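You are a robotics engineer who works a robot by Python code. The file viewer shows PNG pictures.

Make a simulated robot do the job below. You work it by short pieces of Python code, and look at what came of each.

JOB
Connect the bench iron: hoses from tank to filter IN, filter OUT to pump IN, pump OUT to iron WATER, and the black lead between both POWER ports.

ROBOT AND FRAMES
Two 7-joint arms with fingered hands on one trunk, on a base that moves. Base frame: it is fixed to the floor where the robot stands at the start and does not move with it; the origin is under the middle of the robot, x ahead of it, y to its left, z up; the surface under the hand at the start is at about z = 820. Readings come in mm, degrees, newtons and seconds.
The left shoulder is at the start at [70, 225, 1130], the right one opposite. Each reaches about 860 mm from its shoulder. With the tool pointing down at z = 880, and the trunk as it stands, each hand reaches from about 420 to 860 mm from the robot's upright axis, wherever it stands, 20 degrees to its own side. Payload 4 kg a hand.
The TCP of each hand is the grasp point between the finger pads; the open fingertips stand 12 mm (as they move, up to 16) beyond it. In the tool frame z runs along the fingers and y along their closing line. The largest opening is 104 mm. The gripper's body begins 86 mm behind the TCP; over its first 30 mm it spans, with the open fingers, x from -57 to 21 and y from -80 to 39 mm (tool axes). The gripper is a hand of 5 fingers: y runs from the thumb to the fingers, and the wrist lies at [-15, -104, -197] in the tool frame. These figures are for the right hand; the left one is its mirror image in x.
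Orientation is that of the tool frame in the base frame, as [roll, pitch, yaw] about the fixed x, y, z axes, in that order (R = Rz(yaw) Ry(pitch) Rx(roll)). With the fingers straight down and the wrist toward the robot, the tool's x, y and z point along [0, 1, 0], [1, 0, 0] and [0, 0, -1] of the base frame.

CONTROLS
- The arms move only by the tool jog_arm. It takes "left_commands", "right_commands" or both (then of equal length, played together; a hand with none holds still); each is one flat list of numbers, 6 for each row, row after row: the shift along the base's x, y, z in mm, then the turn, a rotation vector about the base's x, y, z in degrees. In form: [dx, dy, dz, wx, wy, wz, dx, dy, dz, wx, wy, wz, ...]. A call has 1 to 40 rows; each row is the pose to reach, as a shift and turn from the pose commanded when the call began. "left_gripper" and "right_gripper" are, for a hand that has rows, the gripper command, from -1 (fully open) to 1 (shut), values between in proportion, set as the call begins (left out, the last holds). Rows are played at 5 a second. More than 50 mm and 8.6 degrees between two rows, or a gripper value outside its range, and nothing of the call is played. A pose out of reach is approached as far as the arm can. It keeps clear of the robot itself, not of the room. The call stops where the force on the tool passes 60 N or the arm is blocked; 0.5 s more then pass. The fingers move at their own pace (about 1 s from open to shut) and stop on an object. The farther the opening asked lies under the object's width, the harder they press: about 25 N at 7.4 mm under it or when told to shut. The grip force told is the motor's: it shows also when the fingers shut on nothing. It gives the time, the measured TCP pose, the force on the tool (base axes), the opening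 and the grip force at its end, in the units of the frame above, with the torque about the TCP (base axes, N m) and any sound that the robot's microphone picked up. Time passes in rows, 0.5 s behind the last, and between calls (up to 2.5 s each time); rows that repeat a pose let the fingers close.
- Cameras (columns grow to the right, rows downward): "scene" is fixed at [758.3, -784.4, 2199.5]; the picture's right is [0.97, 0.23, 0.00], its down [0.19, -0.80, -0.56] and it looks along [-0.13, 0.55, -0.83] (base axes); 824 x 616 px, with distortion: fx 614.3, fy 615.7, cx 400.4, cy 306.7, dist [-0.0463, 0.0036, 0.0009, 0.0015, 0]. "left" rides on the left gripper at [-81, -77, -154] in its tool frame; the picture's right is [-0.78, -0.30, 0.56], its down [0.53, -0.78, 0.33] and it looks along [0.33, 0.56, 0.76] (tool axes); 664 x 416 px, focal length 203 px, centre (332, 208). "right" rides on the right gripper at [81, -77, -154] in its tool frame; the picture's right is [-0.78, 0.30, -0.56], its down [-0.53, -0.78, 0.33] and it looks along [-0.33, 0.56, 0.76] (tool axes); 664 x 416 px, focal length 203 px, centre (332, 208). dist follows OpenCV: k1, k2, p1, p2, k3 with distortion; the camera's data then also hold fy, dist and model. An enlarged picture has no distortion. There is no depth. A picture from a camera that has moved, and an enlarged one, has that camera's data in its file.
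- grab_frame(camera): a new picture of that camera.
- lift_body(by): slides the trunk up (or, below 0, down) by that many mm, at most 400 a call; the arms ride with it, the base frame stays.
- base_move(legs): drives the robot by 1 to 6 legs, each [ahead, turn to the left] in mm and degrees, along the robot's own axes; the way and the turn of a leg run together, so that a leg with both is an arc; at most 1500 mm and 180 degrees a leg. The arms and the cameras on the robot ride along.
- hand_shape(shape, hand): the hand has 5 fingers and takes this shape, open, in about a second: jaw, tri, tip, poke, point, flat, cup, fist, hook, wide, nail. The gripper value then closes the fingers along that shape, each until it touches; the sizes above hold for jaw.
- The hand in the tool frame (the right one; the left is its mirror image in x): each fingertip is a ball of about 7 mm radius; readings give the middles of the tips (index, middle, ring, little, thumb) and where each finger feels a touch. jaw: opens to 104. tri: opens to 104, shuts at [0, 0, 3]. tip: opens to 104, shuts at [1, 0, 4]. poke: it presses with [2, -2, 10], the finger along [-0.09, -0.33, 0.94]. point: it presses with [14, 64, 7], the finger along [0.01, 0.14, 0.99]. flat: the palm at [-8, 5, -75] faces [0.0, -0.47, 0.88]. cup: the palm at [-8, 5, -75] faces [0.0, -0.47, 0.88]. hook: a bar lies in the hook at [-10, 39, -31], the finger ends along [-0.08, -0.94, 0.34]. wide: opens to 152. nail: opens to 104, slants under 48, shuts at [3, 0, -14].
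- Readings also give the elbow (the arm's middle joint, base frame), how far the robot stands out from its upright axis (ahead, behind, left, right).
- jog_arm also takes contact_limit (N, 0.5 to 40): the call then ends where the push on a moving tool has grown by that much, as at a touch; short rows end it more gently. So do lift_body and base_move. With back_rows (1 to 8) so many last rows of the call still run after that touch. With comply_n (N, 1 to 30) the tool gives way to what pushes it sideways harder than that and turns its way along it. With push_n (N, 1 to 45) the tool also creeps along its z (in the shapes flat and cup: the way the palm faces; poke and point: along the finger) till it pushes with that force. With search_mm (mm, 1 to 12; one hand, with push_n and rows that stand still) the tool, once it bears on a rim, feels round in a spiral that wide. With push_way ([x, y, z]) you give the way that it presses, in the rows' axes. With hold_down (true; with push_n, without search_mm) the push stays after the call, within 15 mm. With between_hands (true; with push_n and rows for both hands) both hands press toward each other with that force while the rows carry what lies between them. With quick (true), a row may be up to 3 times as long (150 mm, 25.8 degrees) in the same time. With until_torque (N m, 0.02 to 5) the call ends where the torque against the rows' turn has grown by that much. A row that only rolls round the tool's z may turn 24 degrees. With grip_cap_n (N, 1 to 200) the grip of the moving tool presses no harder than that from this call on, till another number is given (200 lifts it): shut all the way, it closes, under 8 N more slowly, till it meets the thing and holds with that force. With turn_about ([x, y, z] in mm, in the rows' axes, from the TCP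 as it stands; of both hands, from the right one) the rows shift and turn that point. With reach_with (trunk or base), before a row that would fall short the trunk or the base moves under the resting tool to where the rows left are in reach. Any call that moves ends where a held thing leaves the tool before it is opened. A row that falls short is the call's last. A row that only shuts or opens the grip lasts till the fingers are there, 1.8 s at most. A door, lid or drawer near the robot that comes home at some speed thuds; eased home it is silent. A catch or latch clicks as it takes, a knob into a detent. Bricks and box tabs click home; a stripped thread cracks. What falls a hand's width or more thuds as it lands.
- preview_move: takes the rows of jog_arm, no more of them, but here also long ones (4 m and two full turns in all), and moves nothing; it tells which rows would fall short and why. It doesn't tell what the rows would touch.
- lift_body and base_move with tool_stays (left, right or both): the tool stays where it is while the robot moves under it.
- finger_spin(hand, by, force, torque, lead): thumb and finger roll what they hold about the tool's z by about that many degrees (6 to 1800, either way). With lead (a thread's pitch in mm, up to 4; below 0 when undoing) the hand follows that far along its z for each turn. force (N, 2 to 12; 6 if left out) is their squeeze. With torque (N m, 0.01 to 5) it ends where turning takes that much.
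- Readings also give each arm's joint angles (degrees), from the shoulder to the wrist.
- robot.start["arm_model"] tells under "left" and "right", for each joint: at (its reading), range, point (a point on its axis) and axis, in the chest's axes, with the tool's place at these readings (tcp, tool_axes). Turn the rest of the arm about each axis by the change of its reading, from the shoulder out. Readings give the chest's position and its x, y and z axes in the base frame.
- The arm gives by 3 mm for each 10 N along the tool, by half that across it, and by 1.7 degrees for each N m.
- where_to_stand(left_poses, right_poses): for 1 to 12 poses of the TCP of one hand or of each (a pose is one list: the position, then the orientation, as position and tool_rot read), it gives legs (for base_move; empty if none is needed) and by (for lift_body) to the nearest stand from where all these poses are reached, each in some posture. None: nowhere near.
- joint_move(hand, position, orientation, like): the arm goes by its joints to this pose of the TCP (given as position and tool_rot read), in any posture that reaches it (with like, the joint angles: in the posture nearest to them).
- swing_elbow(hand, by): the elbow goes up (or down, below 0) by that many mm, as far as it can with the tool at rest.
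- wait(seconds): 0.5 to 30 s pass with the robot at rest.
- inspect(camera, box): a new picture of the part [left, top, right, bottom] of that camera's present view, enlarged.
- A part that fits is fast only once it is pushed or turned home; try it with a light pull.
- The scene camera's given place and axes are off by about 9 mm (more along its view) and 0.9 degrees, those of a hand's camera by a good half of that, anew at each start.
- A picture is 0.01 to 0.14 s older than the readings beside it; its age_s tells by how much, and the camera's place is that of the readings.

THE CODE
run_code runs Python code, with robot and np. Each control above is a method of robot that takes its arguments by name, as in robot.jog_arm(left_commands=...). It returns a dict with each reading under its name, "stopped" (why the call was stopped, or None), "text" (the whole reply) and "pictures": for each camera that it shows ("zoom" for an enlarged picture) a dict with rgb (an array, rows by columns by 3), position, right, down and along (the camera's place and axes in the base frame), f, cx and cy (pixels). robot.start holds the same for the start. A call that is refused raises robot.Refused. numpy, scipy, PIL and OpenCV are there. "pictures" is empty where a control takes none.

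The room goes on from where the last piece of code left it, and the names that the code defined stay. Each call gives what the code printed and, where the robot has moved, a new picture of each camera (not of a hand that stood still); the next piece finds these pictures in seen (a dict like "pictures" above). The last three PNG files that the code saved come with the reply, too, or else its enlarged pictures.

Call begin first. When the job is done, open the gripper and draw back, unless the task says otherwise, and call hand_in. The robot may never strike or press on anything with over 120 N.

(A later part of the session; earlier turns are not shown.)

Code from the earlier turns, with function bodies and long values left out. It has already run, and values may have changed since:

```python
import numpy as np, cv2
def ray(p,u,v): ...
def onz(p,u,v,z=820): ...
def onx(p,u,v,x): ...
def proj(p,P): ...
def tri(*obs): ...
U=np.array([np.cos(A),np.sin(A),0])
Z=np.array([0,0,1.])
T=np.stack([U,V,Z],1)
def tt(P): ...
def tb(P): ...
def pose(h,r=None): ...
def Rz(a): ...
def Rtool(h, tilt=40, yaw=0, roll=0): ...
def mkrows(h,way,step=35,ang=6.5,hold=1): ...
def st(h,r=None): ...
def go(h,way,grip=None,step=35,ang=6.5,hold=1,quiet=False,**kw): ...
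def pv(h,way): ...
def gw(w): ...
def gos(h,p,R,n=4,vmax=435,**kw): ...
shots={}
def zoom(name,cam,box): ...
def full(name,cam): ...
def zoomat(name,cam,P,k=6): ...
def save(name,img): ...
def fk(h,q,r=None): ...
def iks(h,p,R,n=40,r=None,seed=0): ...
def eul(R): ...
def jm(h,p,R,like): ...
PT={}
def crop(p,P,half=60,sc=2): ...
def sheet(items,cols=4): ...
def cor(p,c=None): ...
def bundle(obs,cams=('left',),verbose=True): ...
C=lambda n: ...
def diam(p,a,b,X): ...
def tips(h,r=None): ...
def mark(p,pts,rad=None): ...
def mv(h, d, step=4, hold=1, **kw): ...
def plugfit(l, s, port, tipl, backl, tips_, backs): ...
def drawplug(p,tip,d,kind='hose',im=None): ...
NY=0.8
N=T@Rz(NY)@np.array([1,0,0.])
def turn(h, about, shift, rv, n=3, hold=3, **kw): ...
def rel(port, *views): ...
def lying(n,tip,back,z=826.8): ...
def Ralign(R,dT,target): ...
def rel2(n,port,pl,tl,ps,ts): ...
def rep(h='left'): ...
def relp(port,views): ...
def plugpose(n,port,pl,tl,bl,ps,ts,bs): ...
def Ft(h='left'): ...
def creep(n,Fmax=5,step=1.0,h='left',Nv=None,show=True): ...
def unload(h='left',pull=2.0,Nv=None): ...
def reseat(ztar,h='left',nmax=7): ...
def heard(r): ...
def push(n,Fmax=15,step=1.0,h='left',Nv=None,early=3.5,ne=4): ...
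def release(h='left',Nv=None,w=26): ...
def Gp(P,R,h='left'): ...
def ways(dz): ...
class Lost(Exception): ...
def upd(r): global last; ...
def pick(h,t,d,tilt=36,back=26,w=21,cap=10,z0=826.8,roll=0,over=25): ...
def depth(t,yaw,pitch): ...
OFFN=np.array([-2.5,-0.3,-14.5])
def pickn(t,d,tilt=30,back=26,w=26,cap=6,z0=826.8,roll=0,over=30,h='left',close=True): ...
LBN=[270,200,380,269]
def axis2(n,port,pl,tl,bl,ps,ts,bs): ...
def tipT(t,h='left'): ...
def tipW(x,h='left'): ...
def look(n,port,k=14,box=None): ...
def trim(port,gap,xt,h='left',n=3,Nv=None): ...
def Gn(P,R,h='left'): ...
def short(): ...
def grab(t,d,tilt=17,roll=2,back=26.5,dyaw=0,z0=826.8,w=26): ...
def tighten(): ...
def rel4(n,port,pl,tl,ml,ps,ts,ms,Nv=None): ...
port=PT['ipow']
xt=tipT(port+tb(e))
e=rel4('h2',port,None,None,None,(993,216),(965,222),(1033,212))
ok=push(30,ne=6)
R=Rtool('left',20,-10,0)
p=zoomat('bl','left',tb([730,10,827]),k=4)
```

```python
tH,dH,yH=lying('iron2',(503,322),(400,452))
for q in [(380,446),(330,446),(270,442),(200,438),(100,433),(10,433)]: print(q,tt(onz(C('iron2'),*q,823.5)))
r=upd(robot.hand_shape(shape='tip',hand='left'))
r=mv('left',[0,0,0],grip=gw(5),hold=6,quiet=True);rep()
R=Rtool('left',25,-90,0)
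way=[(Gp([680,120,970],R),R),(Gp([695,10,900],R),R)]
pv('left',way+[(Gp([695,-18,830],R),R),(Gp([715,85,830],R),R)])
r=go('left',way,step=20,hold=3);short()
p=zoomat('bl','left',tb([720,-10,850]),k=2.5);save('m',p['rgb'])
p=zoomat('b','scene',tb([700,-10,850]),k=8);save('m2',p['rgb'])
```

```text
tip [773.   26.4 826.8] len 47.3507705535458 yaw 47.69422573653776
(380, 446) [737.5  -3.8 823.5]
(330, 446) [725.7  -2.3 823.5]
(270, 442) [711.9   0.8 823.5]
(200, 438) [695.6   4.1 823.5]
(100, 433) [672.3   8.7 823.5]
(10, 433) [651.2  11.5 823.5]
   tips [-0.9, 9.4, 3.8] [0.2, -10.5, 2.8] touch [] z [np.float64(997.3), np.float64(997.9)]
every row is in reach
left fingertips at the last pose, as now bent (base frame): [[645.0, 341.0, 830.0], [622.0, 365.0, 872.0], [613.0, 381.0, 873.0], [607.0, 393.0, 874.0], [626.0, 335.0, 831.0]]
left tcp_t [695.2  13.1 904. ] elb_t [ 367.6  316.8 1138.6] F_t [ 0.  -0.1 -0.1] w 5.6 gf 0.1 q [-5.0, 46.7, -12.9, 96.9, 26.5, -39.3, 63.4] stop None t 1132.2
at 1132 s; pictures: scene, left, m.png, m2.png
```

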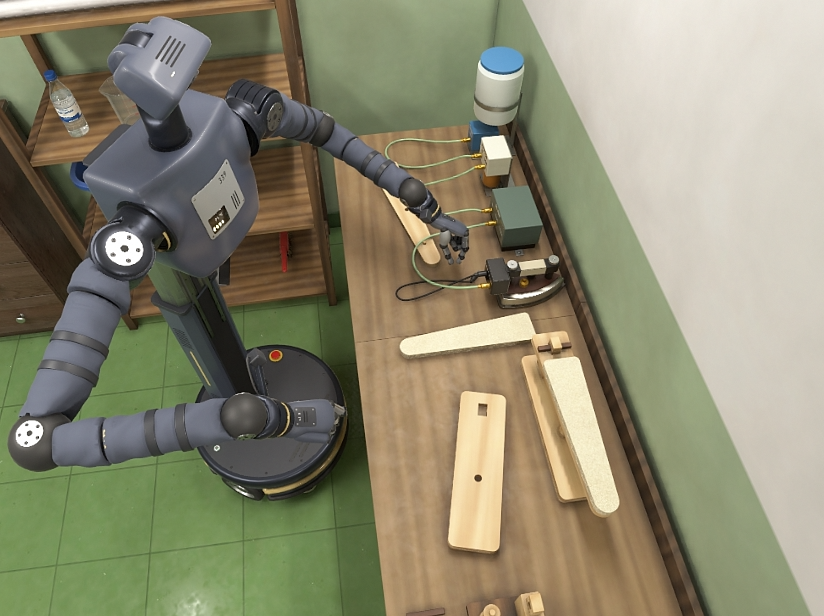

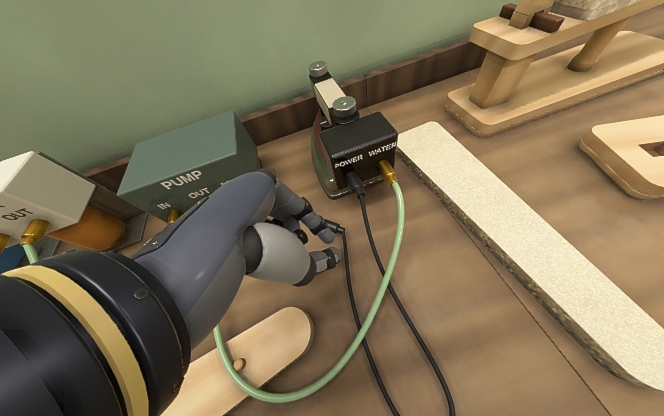

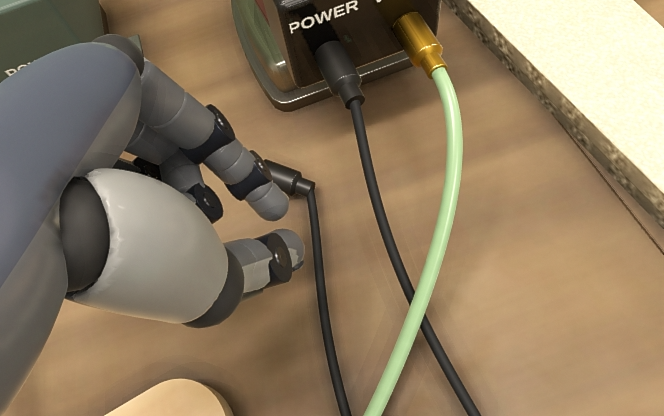

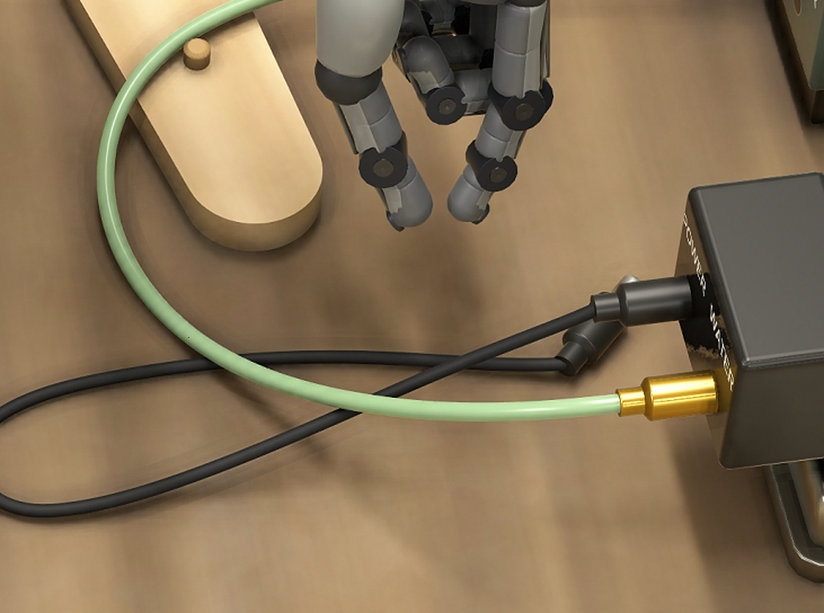

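```python
r=go('left',[(Gp([704,-8,865],R),R),(Gp([705,-14,838],R),R)],step=6,hold=2,contact_limit=3);short()
r=mv('left',[0,0,-12],step=1,contact_limit=1.2);rep()
r=mv('left',[0,0,0.8],hold=2)
z0=np.mean(tips('left'),0)[2];print(z0)
save('m',zoom('tmp','left',[255,190,425,296])['rgb'])
r=mv('left',[8,45,0],step=3,hold=2,contact_limit=4);rep()
p=zoomat('b','scene',tb([720,30,840]),k=8);save('m2',p['rgb'])
```

```text
left tcp_t [706.8 -13.  841.1] elb_t [ 370.7  268.5 1111. ] F_t [0.2 0.2 0.3] w 5.6 gf 0.1 q [1.7, 38.1, -18.0, 82.9, 22.7, -32.8, 59.5] stop None t 1135.5
left tcp_t [707.3 -12.7 833. ] elb_t [ 368.5  266.6 1106.4] F_t [-0.3  1.   0. ] w 5.5 gf 0.0 q [2.2, 37.4, -18.5, 81.1, 22.7, -31.5, 58.9] stop stopped in row 11 (left hand): the force on the tool changed by as much as was asked; the commanded pose now lies on the row's line, as far along as the tool got t 1138.2
   tips [-0.9, 9.4, 3.8] [1.2, -9.7, 2.3] touch [(4, [6.2, -12.0, 10.9])] z [np.float64(830.0), np.float64(830.4)]
left tcp_t [705.2 -12.6 834.5] elb_t [ 370.3  268.  1107.5] F_t [-0.1  0.1  0. ] w 5.5 gf 0.2 q [1.9, 37.5, -18.3, 81.5, 22.5, -31.7, 59.1] stop None t 1138.8
831.6741523791098
left tcp_t [714.1  32.7 833.5] elb_t [ 376.8  295.7 1127.8] F_t [ 0.2 -0.3  0.6] w 5.5 gf 0.0 q [-0.2, 43.5, -18.8, 79.9, 30.4, -26.9, 56.4] stop None t 1142.8
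   tips [-0.9, 9.4, 3.8] [1.2, -9.7, 2.3] touch [] z [np.float64(830.5), np.float64(830.9)]
at 1143 s; pictures: scene, left, m.png, m2.png
```

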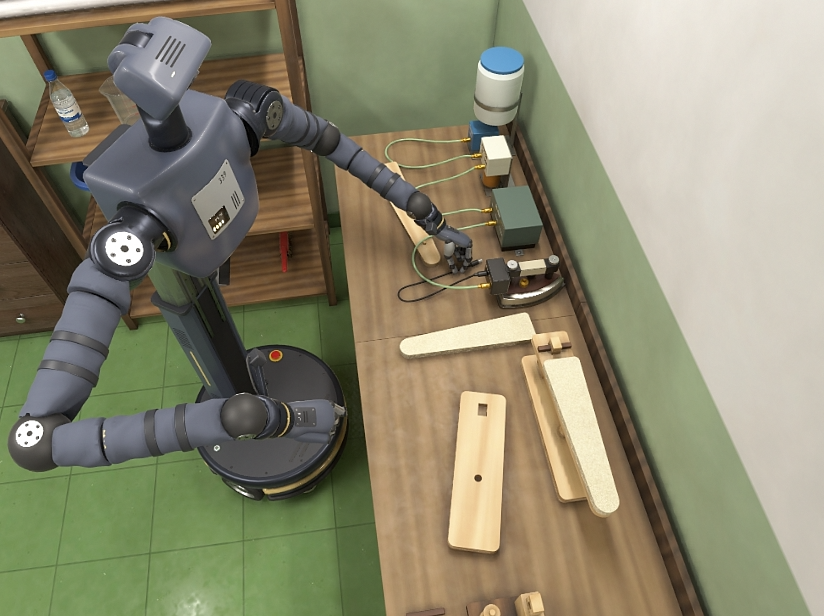

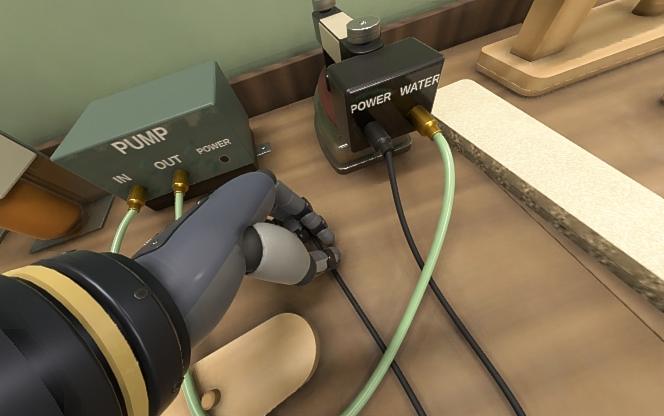

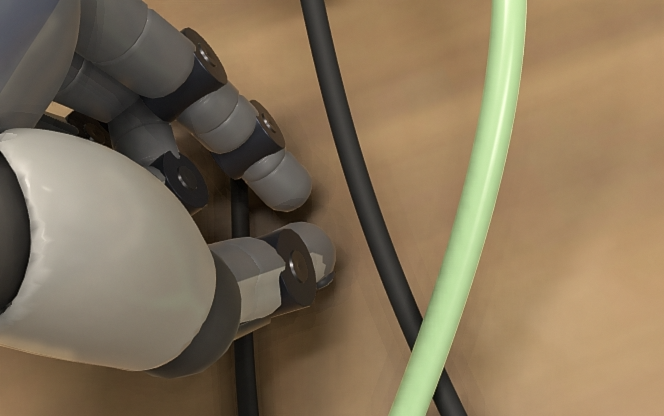

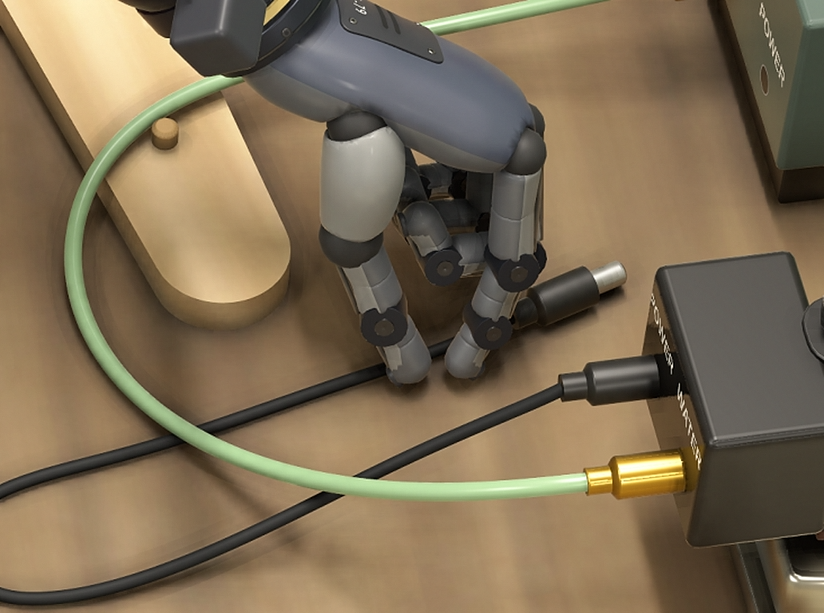

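```python
R=Rtool('left',15,-90,0)
c=tt(np.mean(tips('left'),0))
r=go('left',[(Gp([c[0]+2,c[1]+30,c[2]],R),R)],step=3,ang=1,hold=2,contact_limit=4);rep()
r=mv('left',[0,-8,3],step=3,hold=0,quiet=True)
r=mv('left',[0,0,90],step=10,hold=1)
R=Rtool('left',25,-30,0)
r=go('left',[(tb([690,130,960]),R)],step=20,hold=1);short()
r=upd(robot.hand_shape(shape='nail',hand='left'))
r=mv('left',[0,0,0],grip=gw(26),hold=6,quiet=True)
p=zoomat('a','left',tb([760,90,827]),k=4);save('m',p['rgb'])
p=zoomat('b','scene',tb([750,70,840]),k=8);save('m2',p['rgb'])
```

```text
left tcp_t [716.2  62.1 833.5] elb_t [ 380.2  295.7 1131.6] F_t [-0.2 -0.6  0.5] w 5.5 gf 0.0 q [-0.1, 44.6, -18.1, 82.2, 23.5, -36.1, 56.7] stop None t 1145.7
   tips [-0.9, 9.4, 3.8] [1.2, -9.7, 2.3] touch [] z [np.float64(830.0), np.float64(831.0)]
left tcp_t [716.1  55.5 926.8] elb_t [ 391.2  329.2 1166.8] F_t [-0.4  0.1 -0.3] w 5.2 gf 0.1 q [-2.1, 52.7, -13.4, 98.3, 28.1, -48.8, 60.6] stop None t 1148.7
left tcp_t [690.7 128.3 959.2] elb_t [ 306.9  271.5 1086.3] F_t [ 0.9  0.9 -0.1] w 5.2 gf 0.0 q [-9.7, 30.2, 4.2, 111.9, -9.4, -84.5, 105.6] stop None t 1151.1
at 1155 s; pictures: scene, left, m.png, m2.png
```

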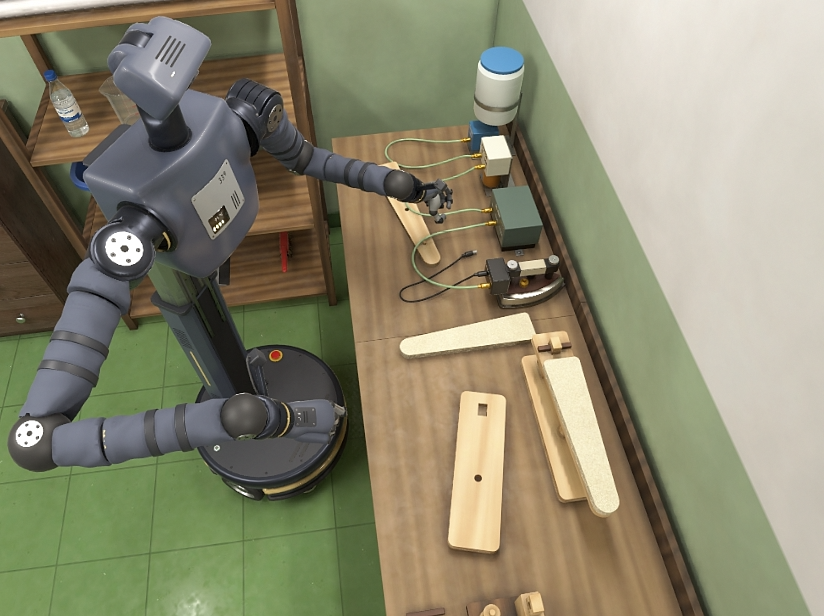

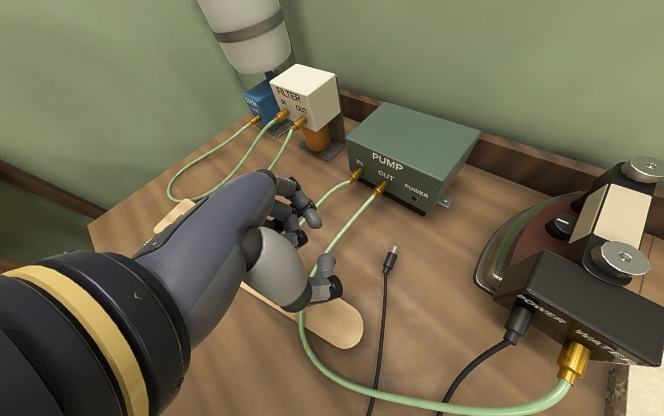

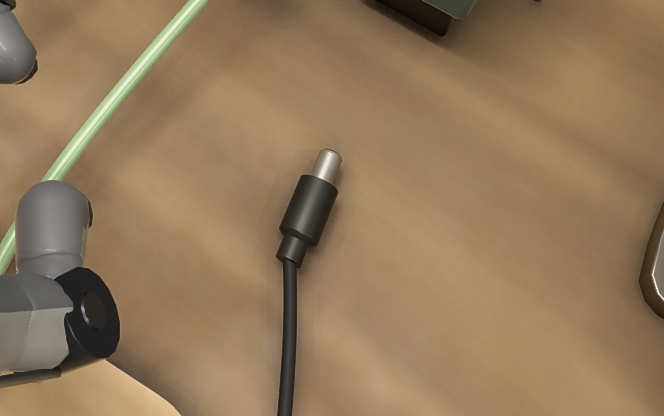

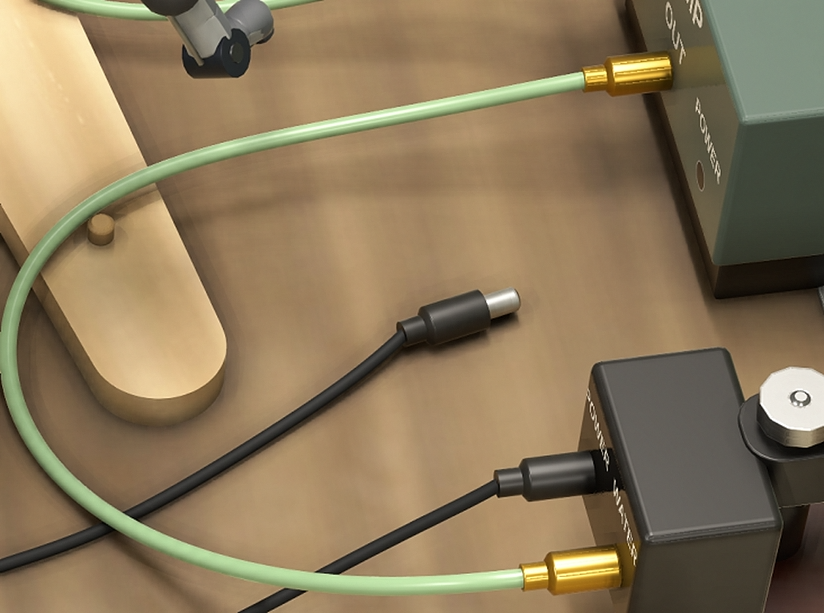

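```python
t,d,yaw=lying('a',(331,155),(288,256))
t2,d2,yaw2=lying('b',(517,298),(403,335))
R=Rtool('left',17,yaw,1.5);G=t-d*26.5
way=[(G-R@OFFN+Z*100,R),(G-R@OFFN+Z*22,R)]
pv('left',way)
r=go('left',way[:1],step=15,hold=0);short()
r=go('left',way[1:],step=8,hold=3,contact_limit=4);short()
p=zoom('a','left',LBN);save('m',drawplug(p,t,d));print(tt(p['position']))
```

```text
tip [780.1  96.7 826.8] len 43.60321884252602 yaw 13.448125909884078
tip [780.5  99.2 826.8] len 45.776704082047026 yaw 14.730903791608721
every row is in reach
left fingertips at the last pose, as now bent (base frame): [[658.0, 374.0, 850.0], [656.0, 342.0, 878.0], [643.0, 329.0, 881.0], [633.0, 321.0, 884.0], [681.0, 340.0, 850.0]]
left tcp_t [755.7  91.9 913.6] elb_t [ 427.    98.4 1098.1] F_t [ 0.3 -0.3 -0.7] w 26.2 gf 0.0 q [27.6, 14.5, -0.1, 64.8, -27.5, -104.7, 127.7] stop None t 1156.8
left tcp_t [754.7  93.4 833.5] elb_t [ 436.7   81.4 1102.5] F_t [-0.1 -0.1 -0.2] w 26.2 gf 0.2 q [30.1, 12.9, -1.8, 46.5, -27.5, -91.2, 136.9] stop None t 1160.7
[ 807.    20.1 1003.3]
at 1161 s; pictures: scene, left, m.png
```

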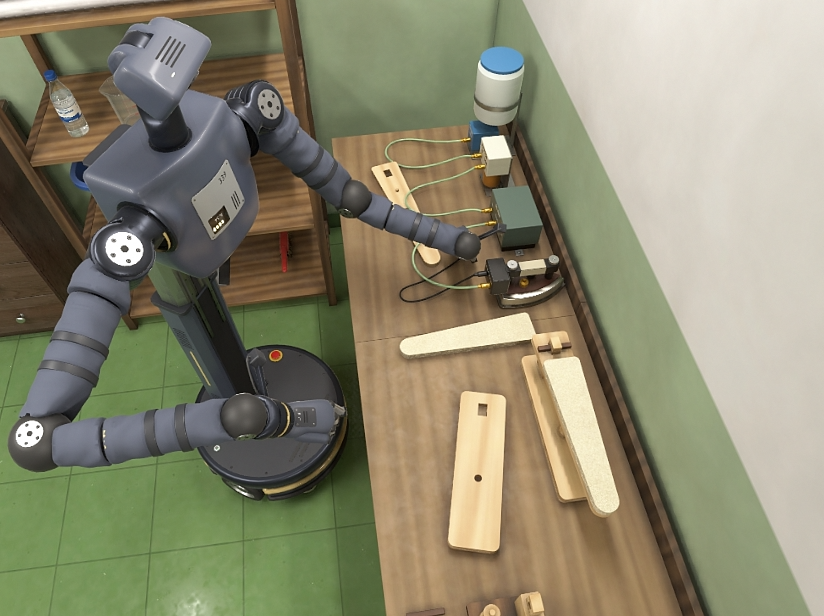

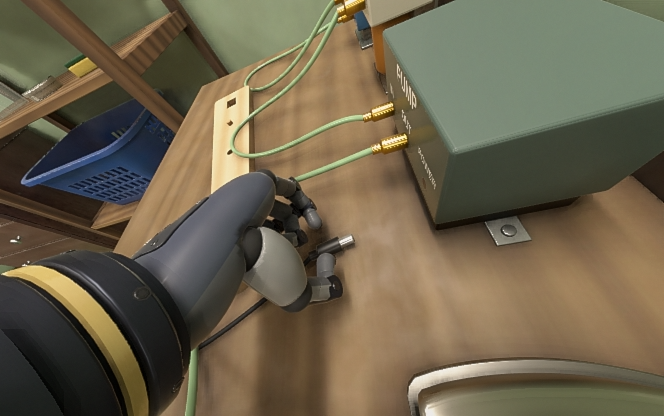

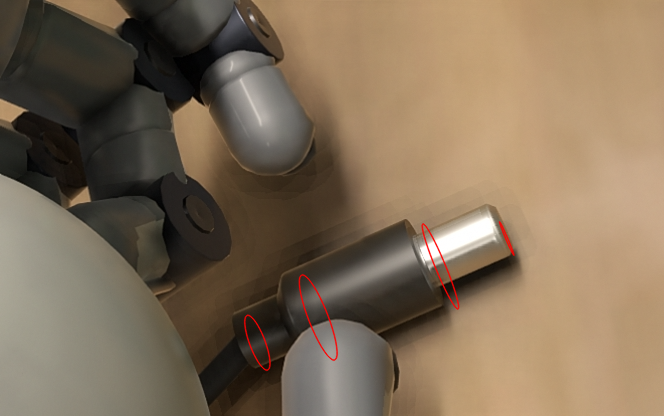

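```python
t,d,yaw=lying('a',(504,229),(245,338))
r=pickn(t,d,tilt=17,roll=1.5,back=26.5,over=20,close=False,w=24)
r=mv('left',[0,0,0],hold=3)
for i in range(3):
    if Ft()[2]>0.9: r=mv('left',[0,0,0.4],hold=3)
r=mv('left',[0,0,0],hold=9,grip=1,grip_cap_n=5);rep()
r=mv('left',[0,0,7],step=1,hold=2);rep()
tighten()
r=mv('left',[0,0,4],step=1,hold=4);rep()
save('m',zoom('tmp','left',LBN)['rgb'])
```

```text
tip [779.2  98.2 826.8] len 46.32653946508344 yaw 13.57007789213559
G [753.5  91.9 826.8] [array([747.5, 111.3, 828.4]), array([758.1,  74. , 828.4])]
   tips [-0.6, 18.3, -14.5] [-2.5, -20.4, -14.8] touch [(4, [2.2, -21.3, -8.2])] z [np.float64(828.4), np.float64(828.4)]
left tcp_t [755.3  94.7 814.5] elb_t [ 441.1   79.7 1110.6] F_t [-0.2 -0.   1.5] w 24.7 gf 0.0 q [31.7, 12.6, -1.7, 40.3, -27.6, -86.8, 138.9] stop None t 1165.8
left tcp_t [755.4  94.7 814.1] elb_t [ 443.5   75.4 1109.7] F_t [-0.1 -0.3  0.8] w 25.1 gf 0.0 q [31.7, 12.6, -1.7, 40.3, -27.6, -86.8, 138.9] stop None t 1166.7
left tcp_t [755.2  94.6 814.3] elb_t [ 443.5   75.4 1109.7] F_t [-0.1 -0.2  0. ] w 9.8 gf 4.9 q [31.7, 12.6, -1.7, 40.3, -27.6, -86.8, 138.9] stop None t 1169.5
   tips [-3.6, 10.9, -13.8] [-3.1, -14.0, -15.7] touch [(0, [-4.0, 5.8, -13.1]), (4, [-2.8, -7.2, -14.0])] z [np.float64(828.8), np.float64(829.9)]
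left tcp_t [754.8  92.8 820.2] elb_t [ 439.7   79.7 1103.9] F_t [-0.3 -0.3 -0.3] w 9.8 gf 4.9 q [31.1, 12.7, -1.6, 42.5, -27.5, -88.2, 138.1] stop None t 1171.6
   tips [-3.6, 10.9, -13.8] [-3.1, -14.0, -15.7] touch [(0, [-3.9, 6.4, -13.9]), (4, [-2.8, -7.9, -13.3])] z [np.float64(834.7), np.float64(835.8)]
9.0 9.7
   tips [-3.1, 10.2, -14.2] [-4.4, -14.3, -15.0] touch [(0, [-3.7, 6.0, -14.1]), (4, [-3.3, -9.1, -14.0])] z [np.float64(834.9), np.float64(835.5)]
7.3 16.1
   tips [-3.1, 10.0, -13.6] [-5.6, -13.6, -15.3] touch [(0, [-3.5, 6.2, -12.5]), (4, [-5.0, -8.6, -14.2])] z [np.float64(834.3), np.float64(836.0)]
6.9 24.4
   tips [-3.1, 10.0, -13.6] [-6.5, -13.3, -15.3] touch [(0, [-4.6, 5.6, -12.6]), (4, [-5.2, -8.9, -14.6])] z [np.float64(834.4), np.float64(836.4)]
left tcp_t [754.5  93.4 825. ] elb_t [ 435.6   82.1 1104.3] F_t [-0.1  0.  -0.3] w 6.9 gf 25.1 q [30.7, 12.8, -1.4, 44.0, -27.5, -89.1, 137.5] stop None t 1177.4
   tips [-3.1, 10.0, -13.6] [-4.5, -12.6, -15.6] touch [(0, [-3.8, 5.6, -12.8]), (4, [-4.0, -8.6, -13.5])] z [np.float64(839.2), np.float64(840.9)]
at 1177 s; pictures: scene, left, m0.png, m2.png, m.png
```

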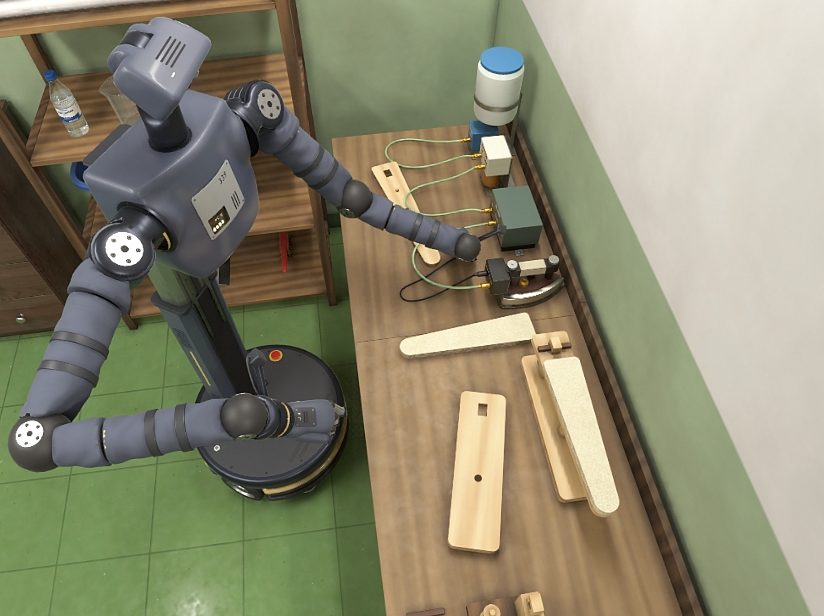

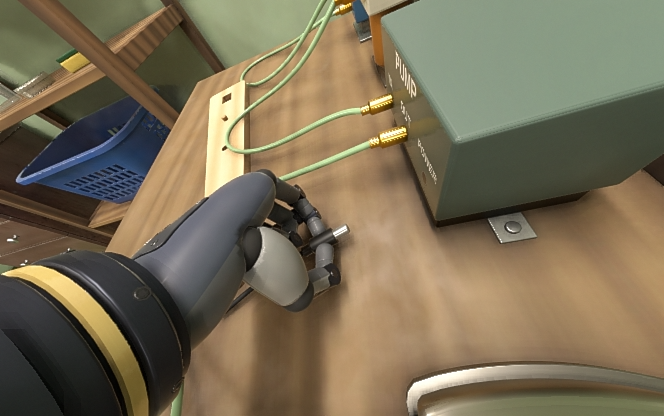

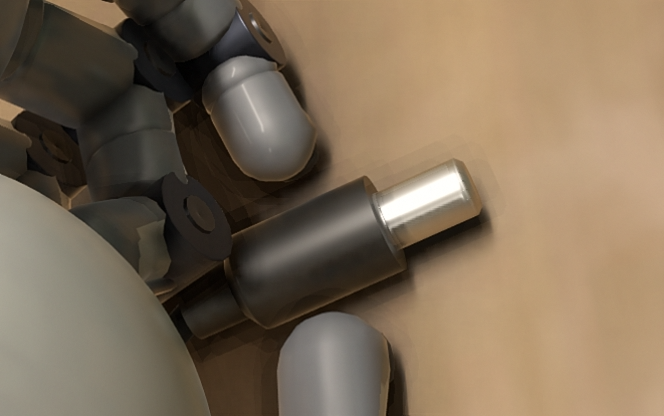

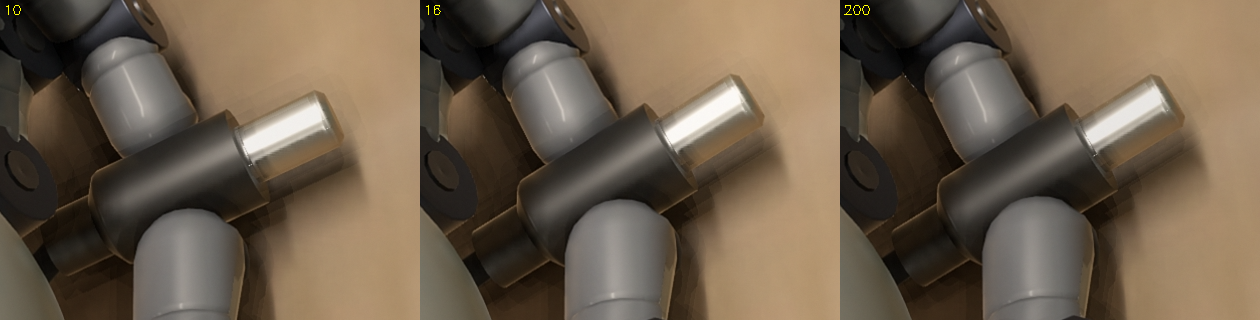

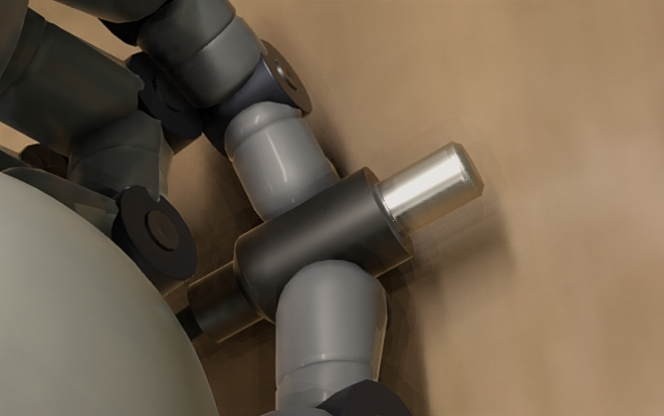

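```python
port=PT['ppow']
R1=Rtool('left',22,3,2);R3=Rtool('left',30,-3,2)
way=[(Gn([765,100,865],R1),R1),(Gn(tt(port)+[-48,0,-5],R3),R3)]
pv('left',way)
r=go('left',way,step=5,ang=2,hold=5);short();rep()
p=zoom('h1','left',LBN);save('m',mark(p,[port]))
p=zoomat('h1s','scene',port-U*25,k=14);save('m2',mark(p,[port]))
```

```text
every row is in reach
left fingertips at the last pose, as now bent (base frame): [[702.0, 408.0, 860.0], [674.0, 385.0, 892.0], [658.0, 378.0, 890.0], [647.0, 372.0, 889.0], [709.0, 386.0, 861.0]]
left tcp_t [804.4 116.9 846.5] elb_t [ 413.6  134.3 1084.6] F_t [-0.3  0.1 -0.2] w 6.8 gf 25.1 q [21.3, 18.7, -4.8, 57.0, -29.7, -74.3, 133.8] stop None t 1181.3
   tips [-3.7, 9.9, -12.5] [-3.2, -12.6, -15.2] touch [(0, [-3.2, 5.4, -13.6]), (4, [-3.1, -7.9, -13.7])] z [np.float64(859.5), np.float64(860.8)]
at 1181 s; pictures: scene, left, m.png, m2.png
```

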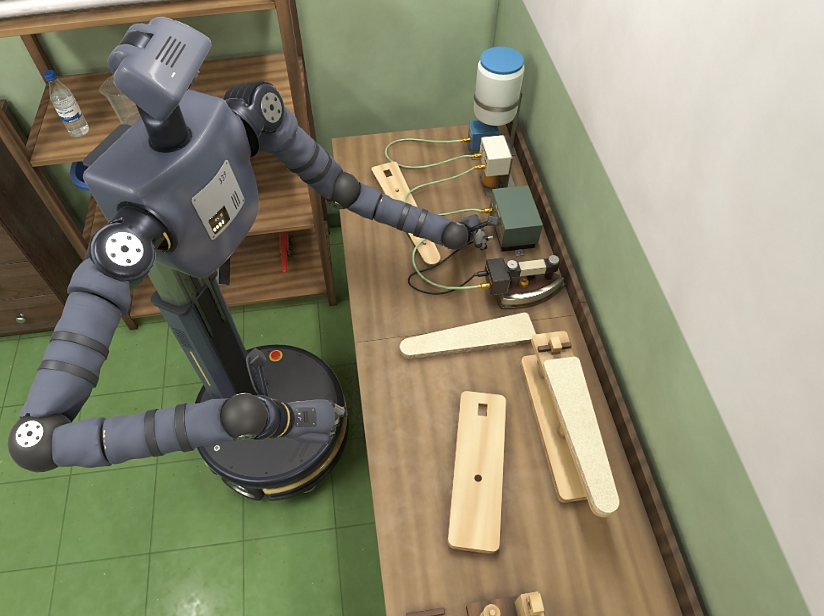

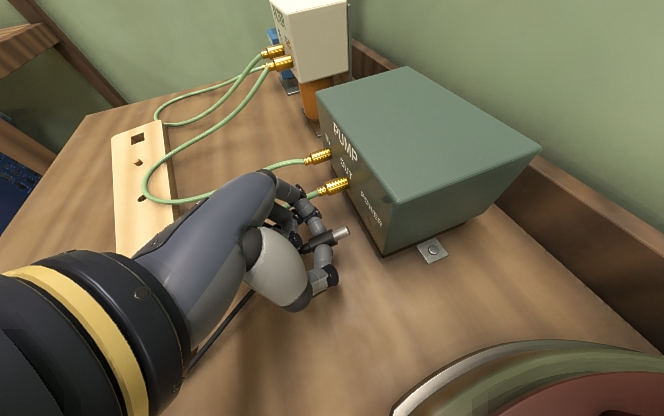

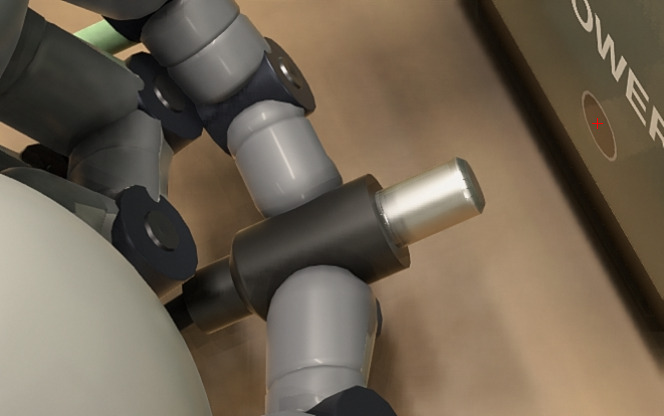

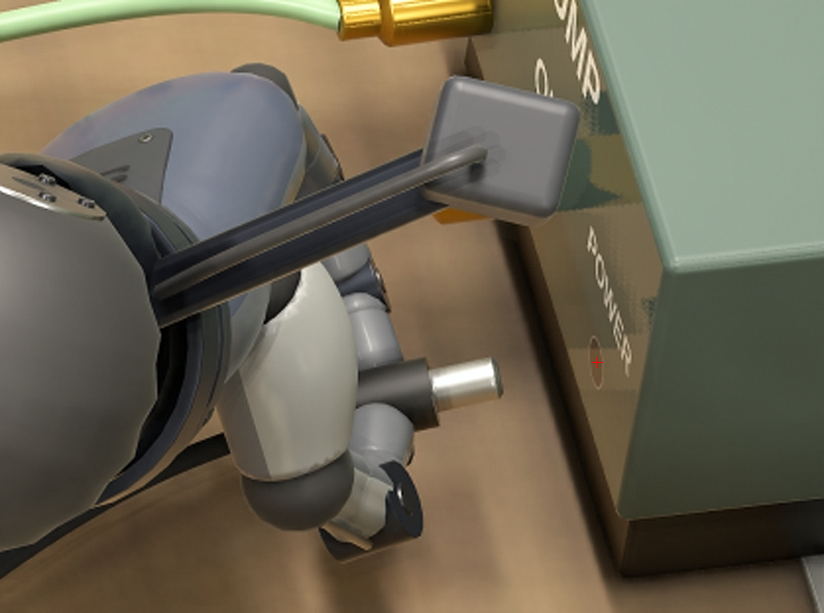

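```python
for sl in (.175,.205):
    t,yw,pt=axis2('h1',port,(599,126),(472,185),(192,307),(596,363),(498,378),(398,378+100*sl))
t,yw,pt=axis2('h1',port,(599,126),(472,185),(192,307),(596,363),(498,378),(398,397));depth(t,yw,pt)
d=T@Rz(yw)@np.array([np.cos(np.radians(pt)),0,np.sin(np.radians(pt))])
xt=tipT(t);dT=pose('left')[1].T@d
r=turn('left',t,tt(port-N*6-t),[0,2,np.clip(NY-yw,-3,4)],n=6);rep()
look('h2',port)
```

```text
tip-port [-21.7  -3.1   2.2] [0.1, 0.1] yaw 1.0 pitch 5.2
tip-port [-21.7  -3.1   2.2] [0.1, 0.1] yaw -2.7 pitch 12.3
tip-port [-21.7  -3.1   2.2] [0.1, 0.1] yaw -0.8 pitch 8.7
grip from tip 26.2 axis minus tips [-0.5 -2.4  3.3]
left tcp_t [820.4 119.7 845.2] elb_t [ 433.8  119.8 1098.9] F_t [-0.2 -0.3  0. ] w 6.8 gf 25.3 q [26.7, 18.5, -4.7, 48.9, -29.7, -73.1, 133.6] stop None t 1183.2
   tips [-3.7, 9.9, -12.5] [-3.2, -12.6, -15.2] touch [(0, [-3.0, 5.4, -11.0]), (4, [-2.8, -8.9, -13.9])] z [np.float64(858.3), np.float64(859.6)]
at 1183 s; pictures: scene, left, m.png, m2.png
```

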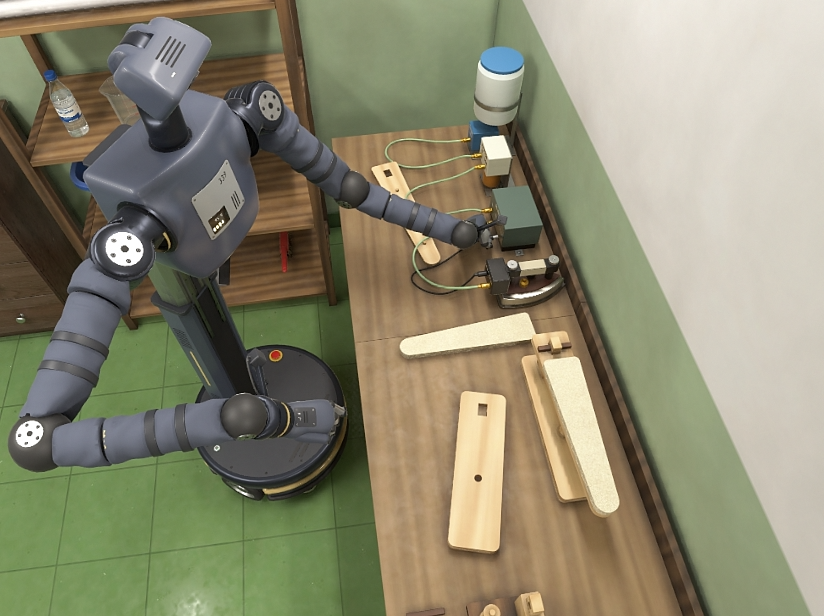

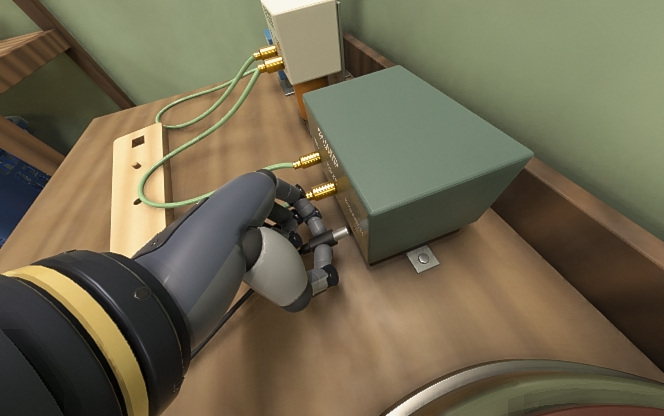

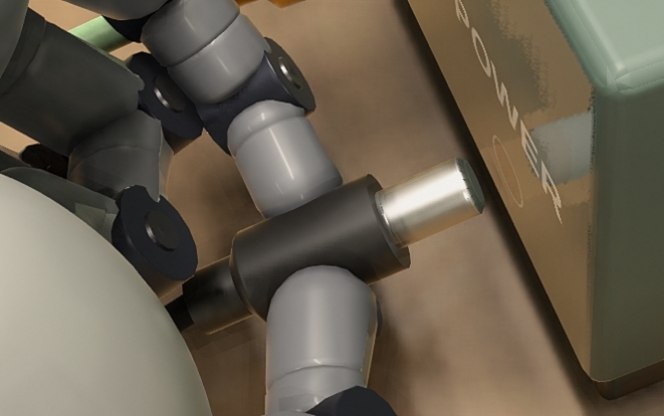

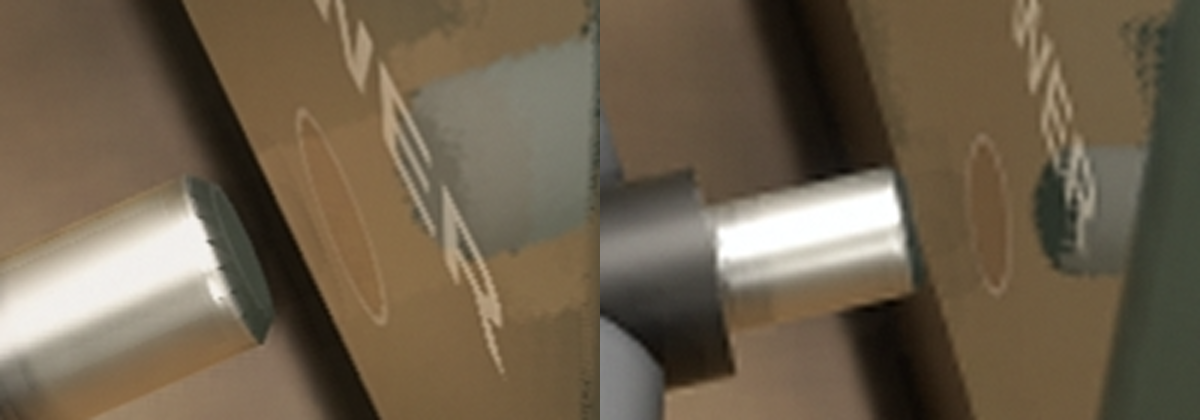

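```python
e=rel4('h2',port,(341,216),(240,250),(425,170),(990,215),(912,229),(1050,210))
xt=tipT(port+tb(e));c=tt(np.mean(tips('left'),0));dd=tt(port)+e-c;print('pitch',np.degrees(np.arcsin(dd[2]/np.linalg.norm(dd))),'yaw',np.degrees(np.arctan2(dd[1],dd[0])))
r=turn('left',tipW(xt),-e-tt(N)*2.5,[0,9,1.5],n=6);print(tt(tipW(xt)-port));rep()
look('h2',port)
save('m0',shots['h2s']['rgb'])
```

```text
tip-port [-5.   1.3 -1.9] res [-1.  -1.2 -0.3  2.4 -0.2 -1.1  0.7 -0. ] sd [0.1 0.2 0.3]
pitch 9.849151906881746 yaw -2.1150146664384524
left tcp_t [819.5 116.5 850.3] elb_t [ 455.   104.9 1116.9] F_t [-0.4 -0.2 -0.4] w 6.8 gf 25.1 q [33.1, 18.2, -3.4, 42.3, -26.1, -77.8, 125.6] stop None t 1185.2
[-3.2 -1.2 -0.5]
   tips [-3.7, 9.9, -12.5] [-3.2, -12.6, -15.2] touch [(0, [-3.6, 5.8, -12.0]), (4, [-3.2, -7.1, -14.6])] z [np.float64(863.6), np.float64(865.3)]
at 1185 s; pictures: scene, left, m.png, m2.png, m0.png
```

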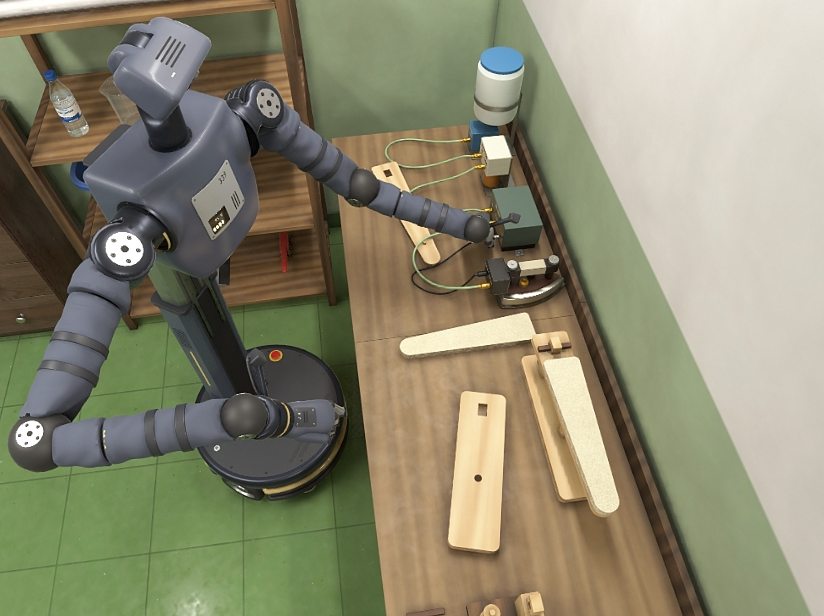

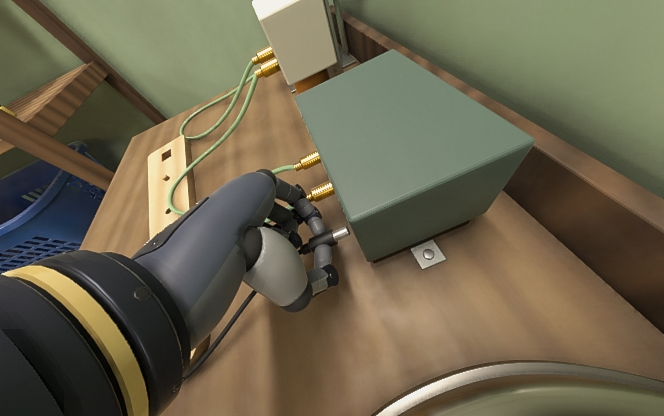

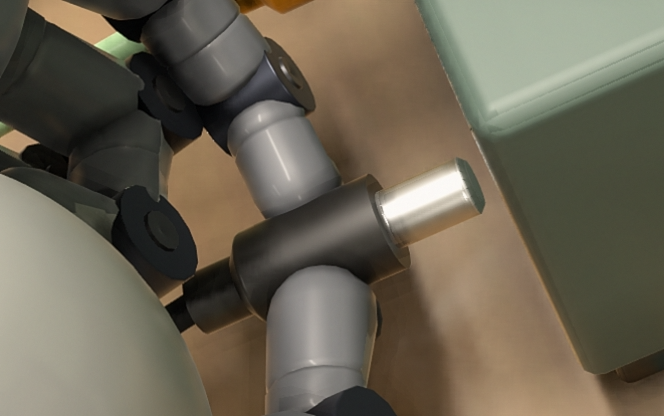

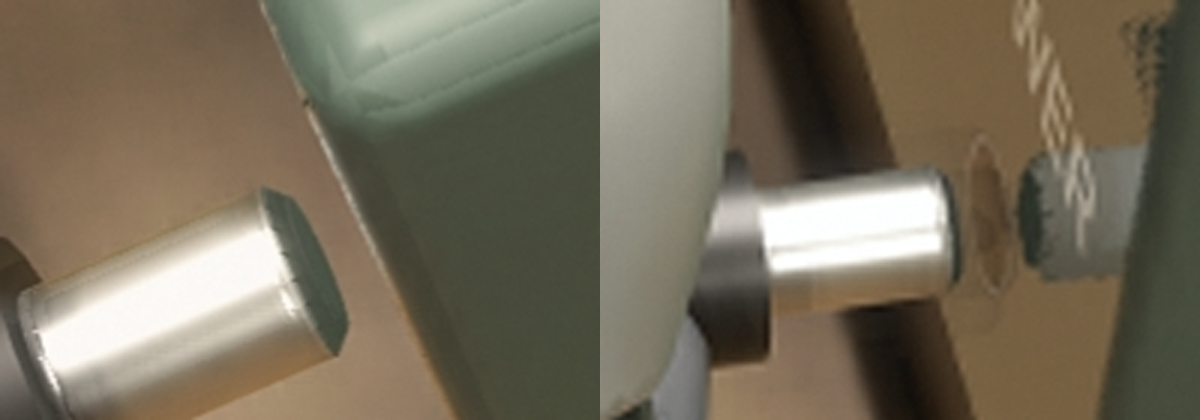

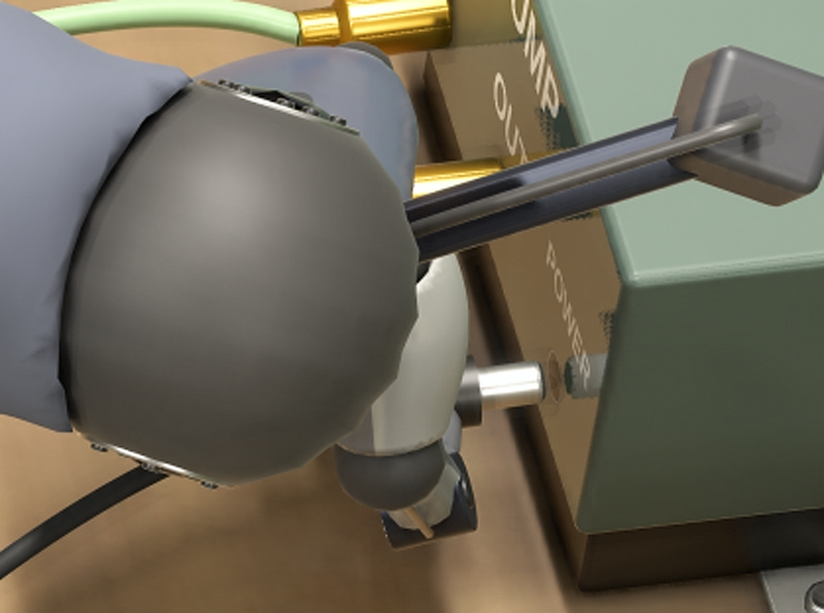

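```python
e=rel4('h2',port,None,None,None,(990,215),(950,230),(1030,219))
r=mv('left',[0,0.7,0.2],step=1,hold=2,quiet=True)
ok=push(30,ne=6);print(ok)
```

```text
tip-port [-2.8 -0.4 -0.6] res [-0.  -0.3  0.   0.3] sd [0.1 0.4 0.5]
0 [ 1.2  1.2 -0.1] F [-0.4 -0.3 -0.4] w 6.9 gf 24.2  
1 [ 0.8  0.5 -0.8] F [-0.2 -0.   0.4] w 6.9 gf 24.9  
2 [ 2.4  0.7 -1.2] F [-0.2 -0.1  0.2] w 6.9 gf 24.6  
3 [ 3.3  0.2 -1. ] F [-0.8 -0.3 -0. ] w 6.9 gf 25.2  
4 [4.  1.5 0.3] F [-0.4 -0.5 -0.3] w 6.9 gf 25.2  
5 [4.7 1.8 0.2] F [-1.  -0.5  0.1] w 6.9 gf 24.8  
6 [ 5.5  1.5 -0.3] F [-2.2  0.3 -0.4] w 6.9 gf 24.7  
7 [5.5 1.7 0.2] F [-3.5 -0.5 -1. ] w 6.9 gf 25.2  
8 [5.6 1.9 0. ] F [-3.7 -1.4  0.1] w 6.9 gf 25.3  
9 [ 5.9  2.1 -0.3] F [-4.2 -1.1 -0.1] w 6.7 gf 24.9  
10 [ 7.6 -0.1 -0.4] F [-6.  -0.3  0.1] w 6.8 gf 25.0  
11 [ 8.  -0.1 -0.5] F [-7.  -0.5  0.6] w 6.8 gf 25.3  
12 [10.3  1.3 -0.1] F [-6.5 -0.6  0.3] w 6.7 gf 24.8  
13 [10.3  1.1  0. ] F [-7.2 -1.   0.2] w 6.8 gf 25.1  
14 [10.6  1.  -0.1] F [-10.   -1.5   0.7] w 7.2 gf 25.4  
15 [10.7  1.  -0.1] F [-9.8 -0.6  0.7] w 7.2 gf 24.9  
16 [10.6  1.5  0.2] F [-11.5  -0.8   1.2] w 7.3 gf 24.8  
17 [11.   1.4  0.2] F [-13.   -0.5   1.9] w 7.7 gf 25.0  
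18 [11.6  0.8  0.8] F [-14.5  -1.8   2.1] w 7.7 gf 25.0  
19 [11.   1.1  0.1] F [-16.3  -2.1   1.8] w 7.8 gf 24.6  
False
at 1204 s; pictures: scene, left, m0.png
```

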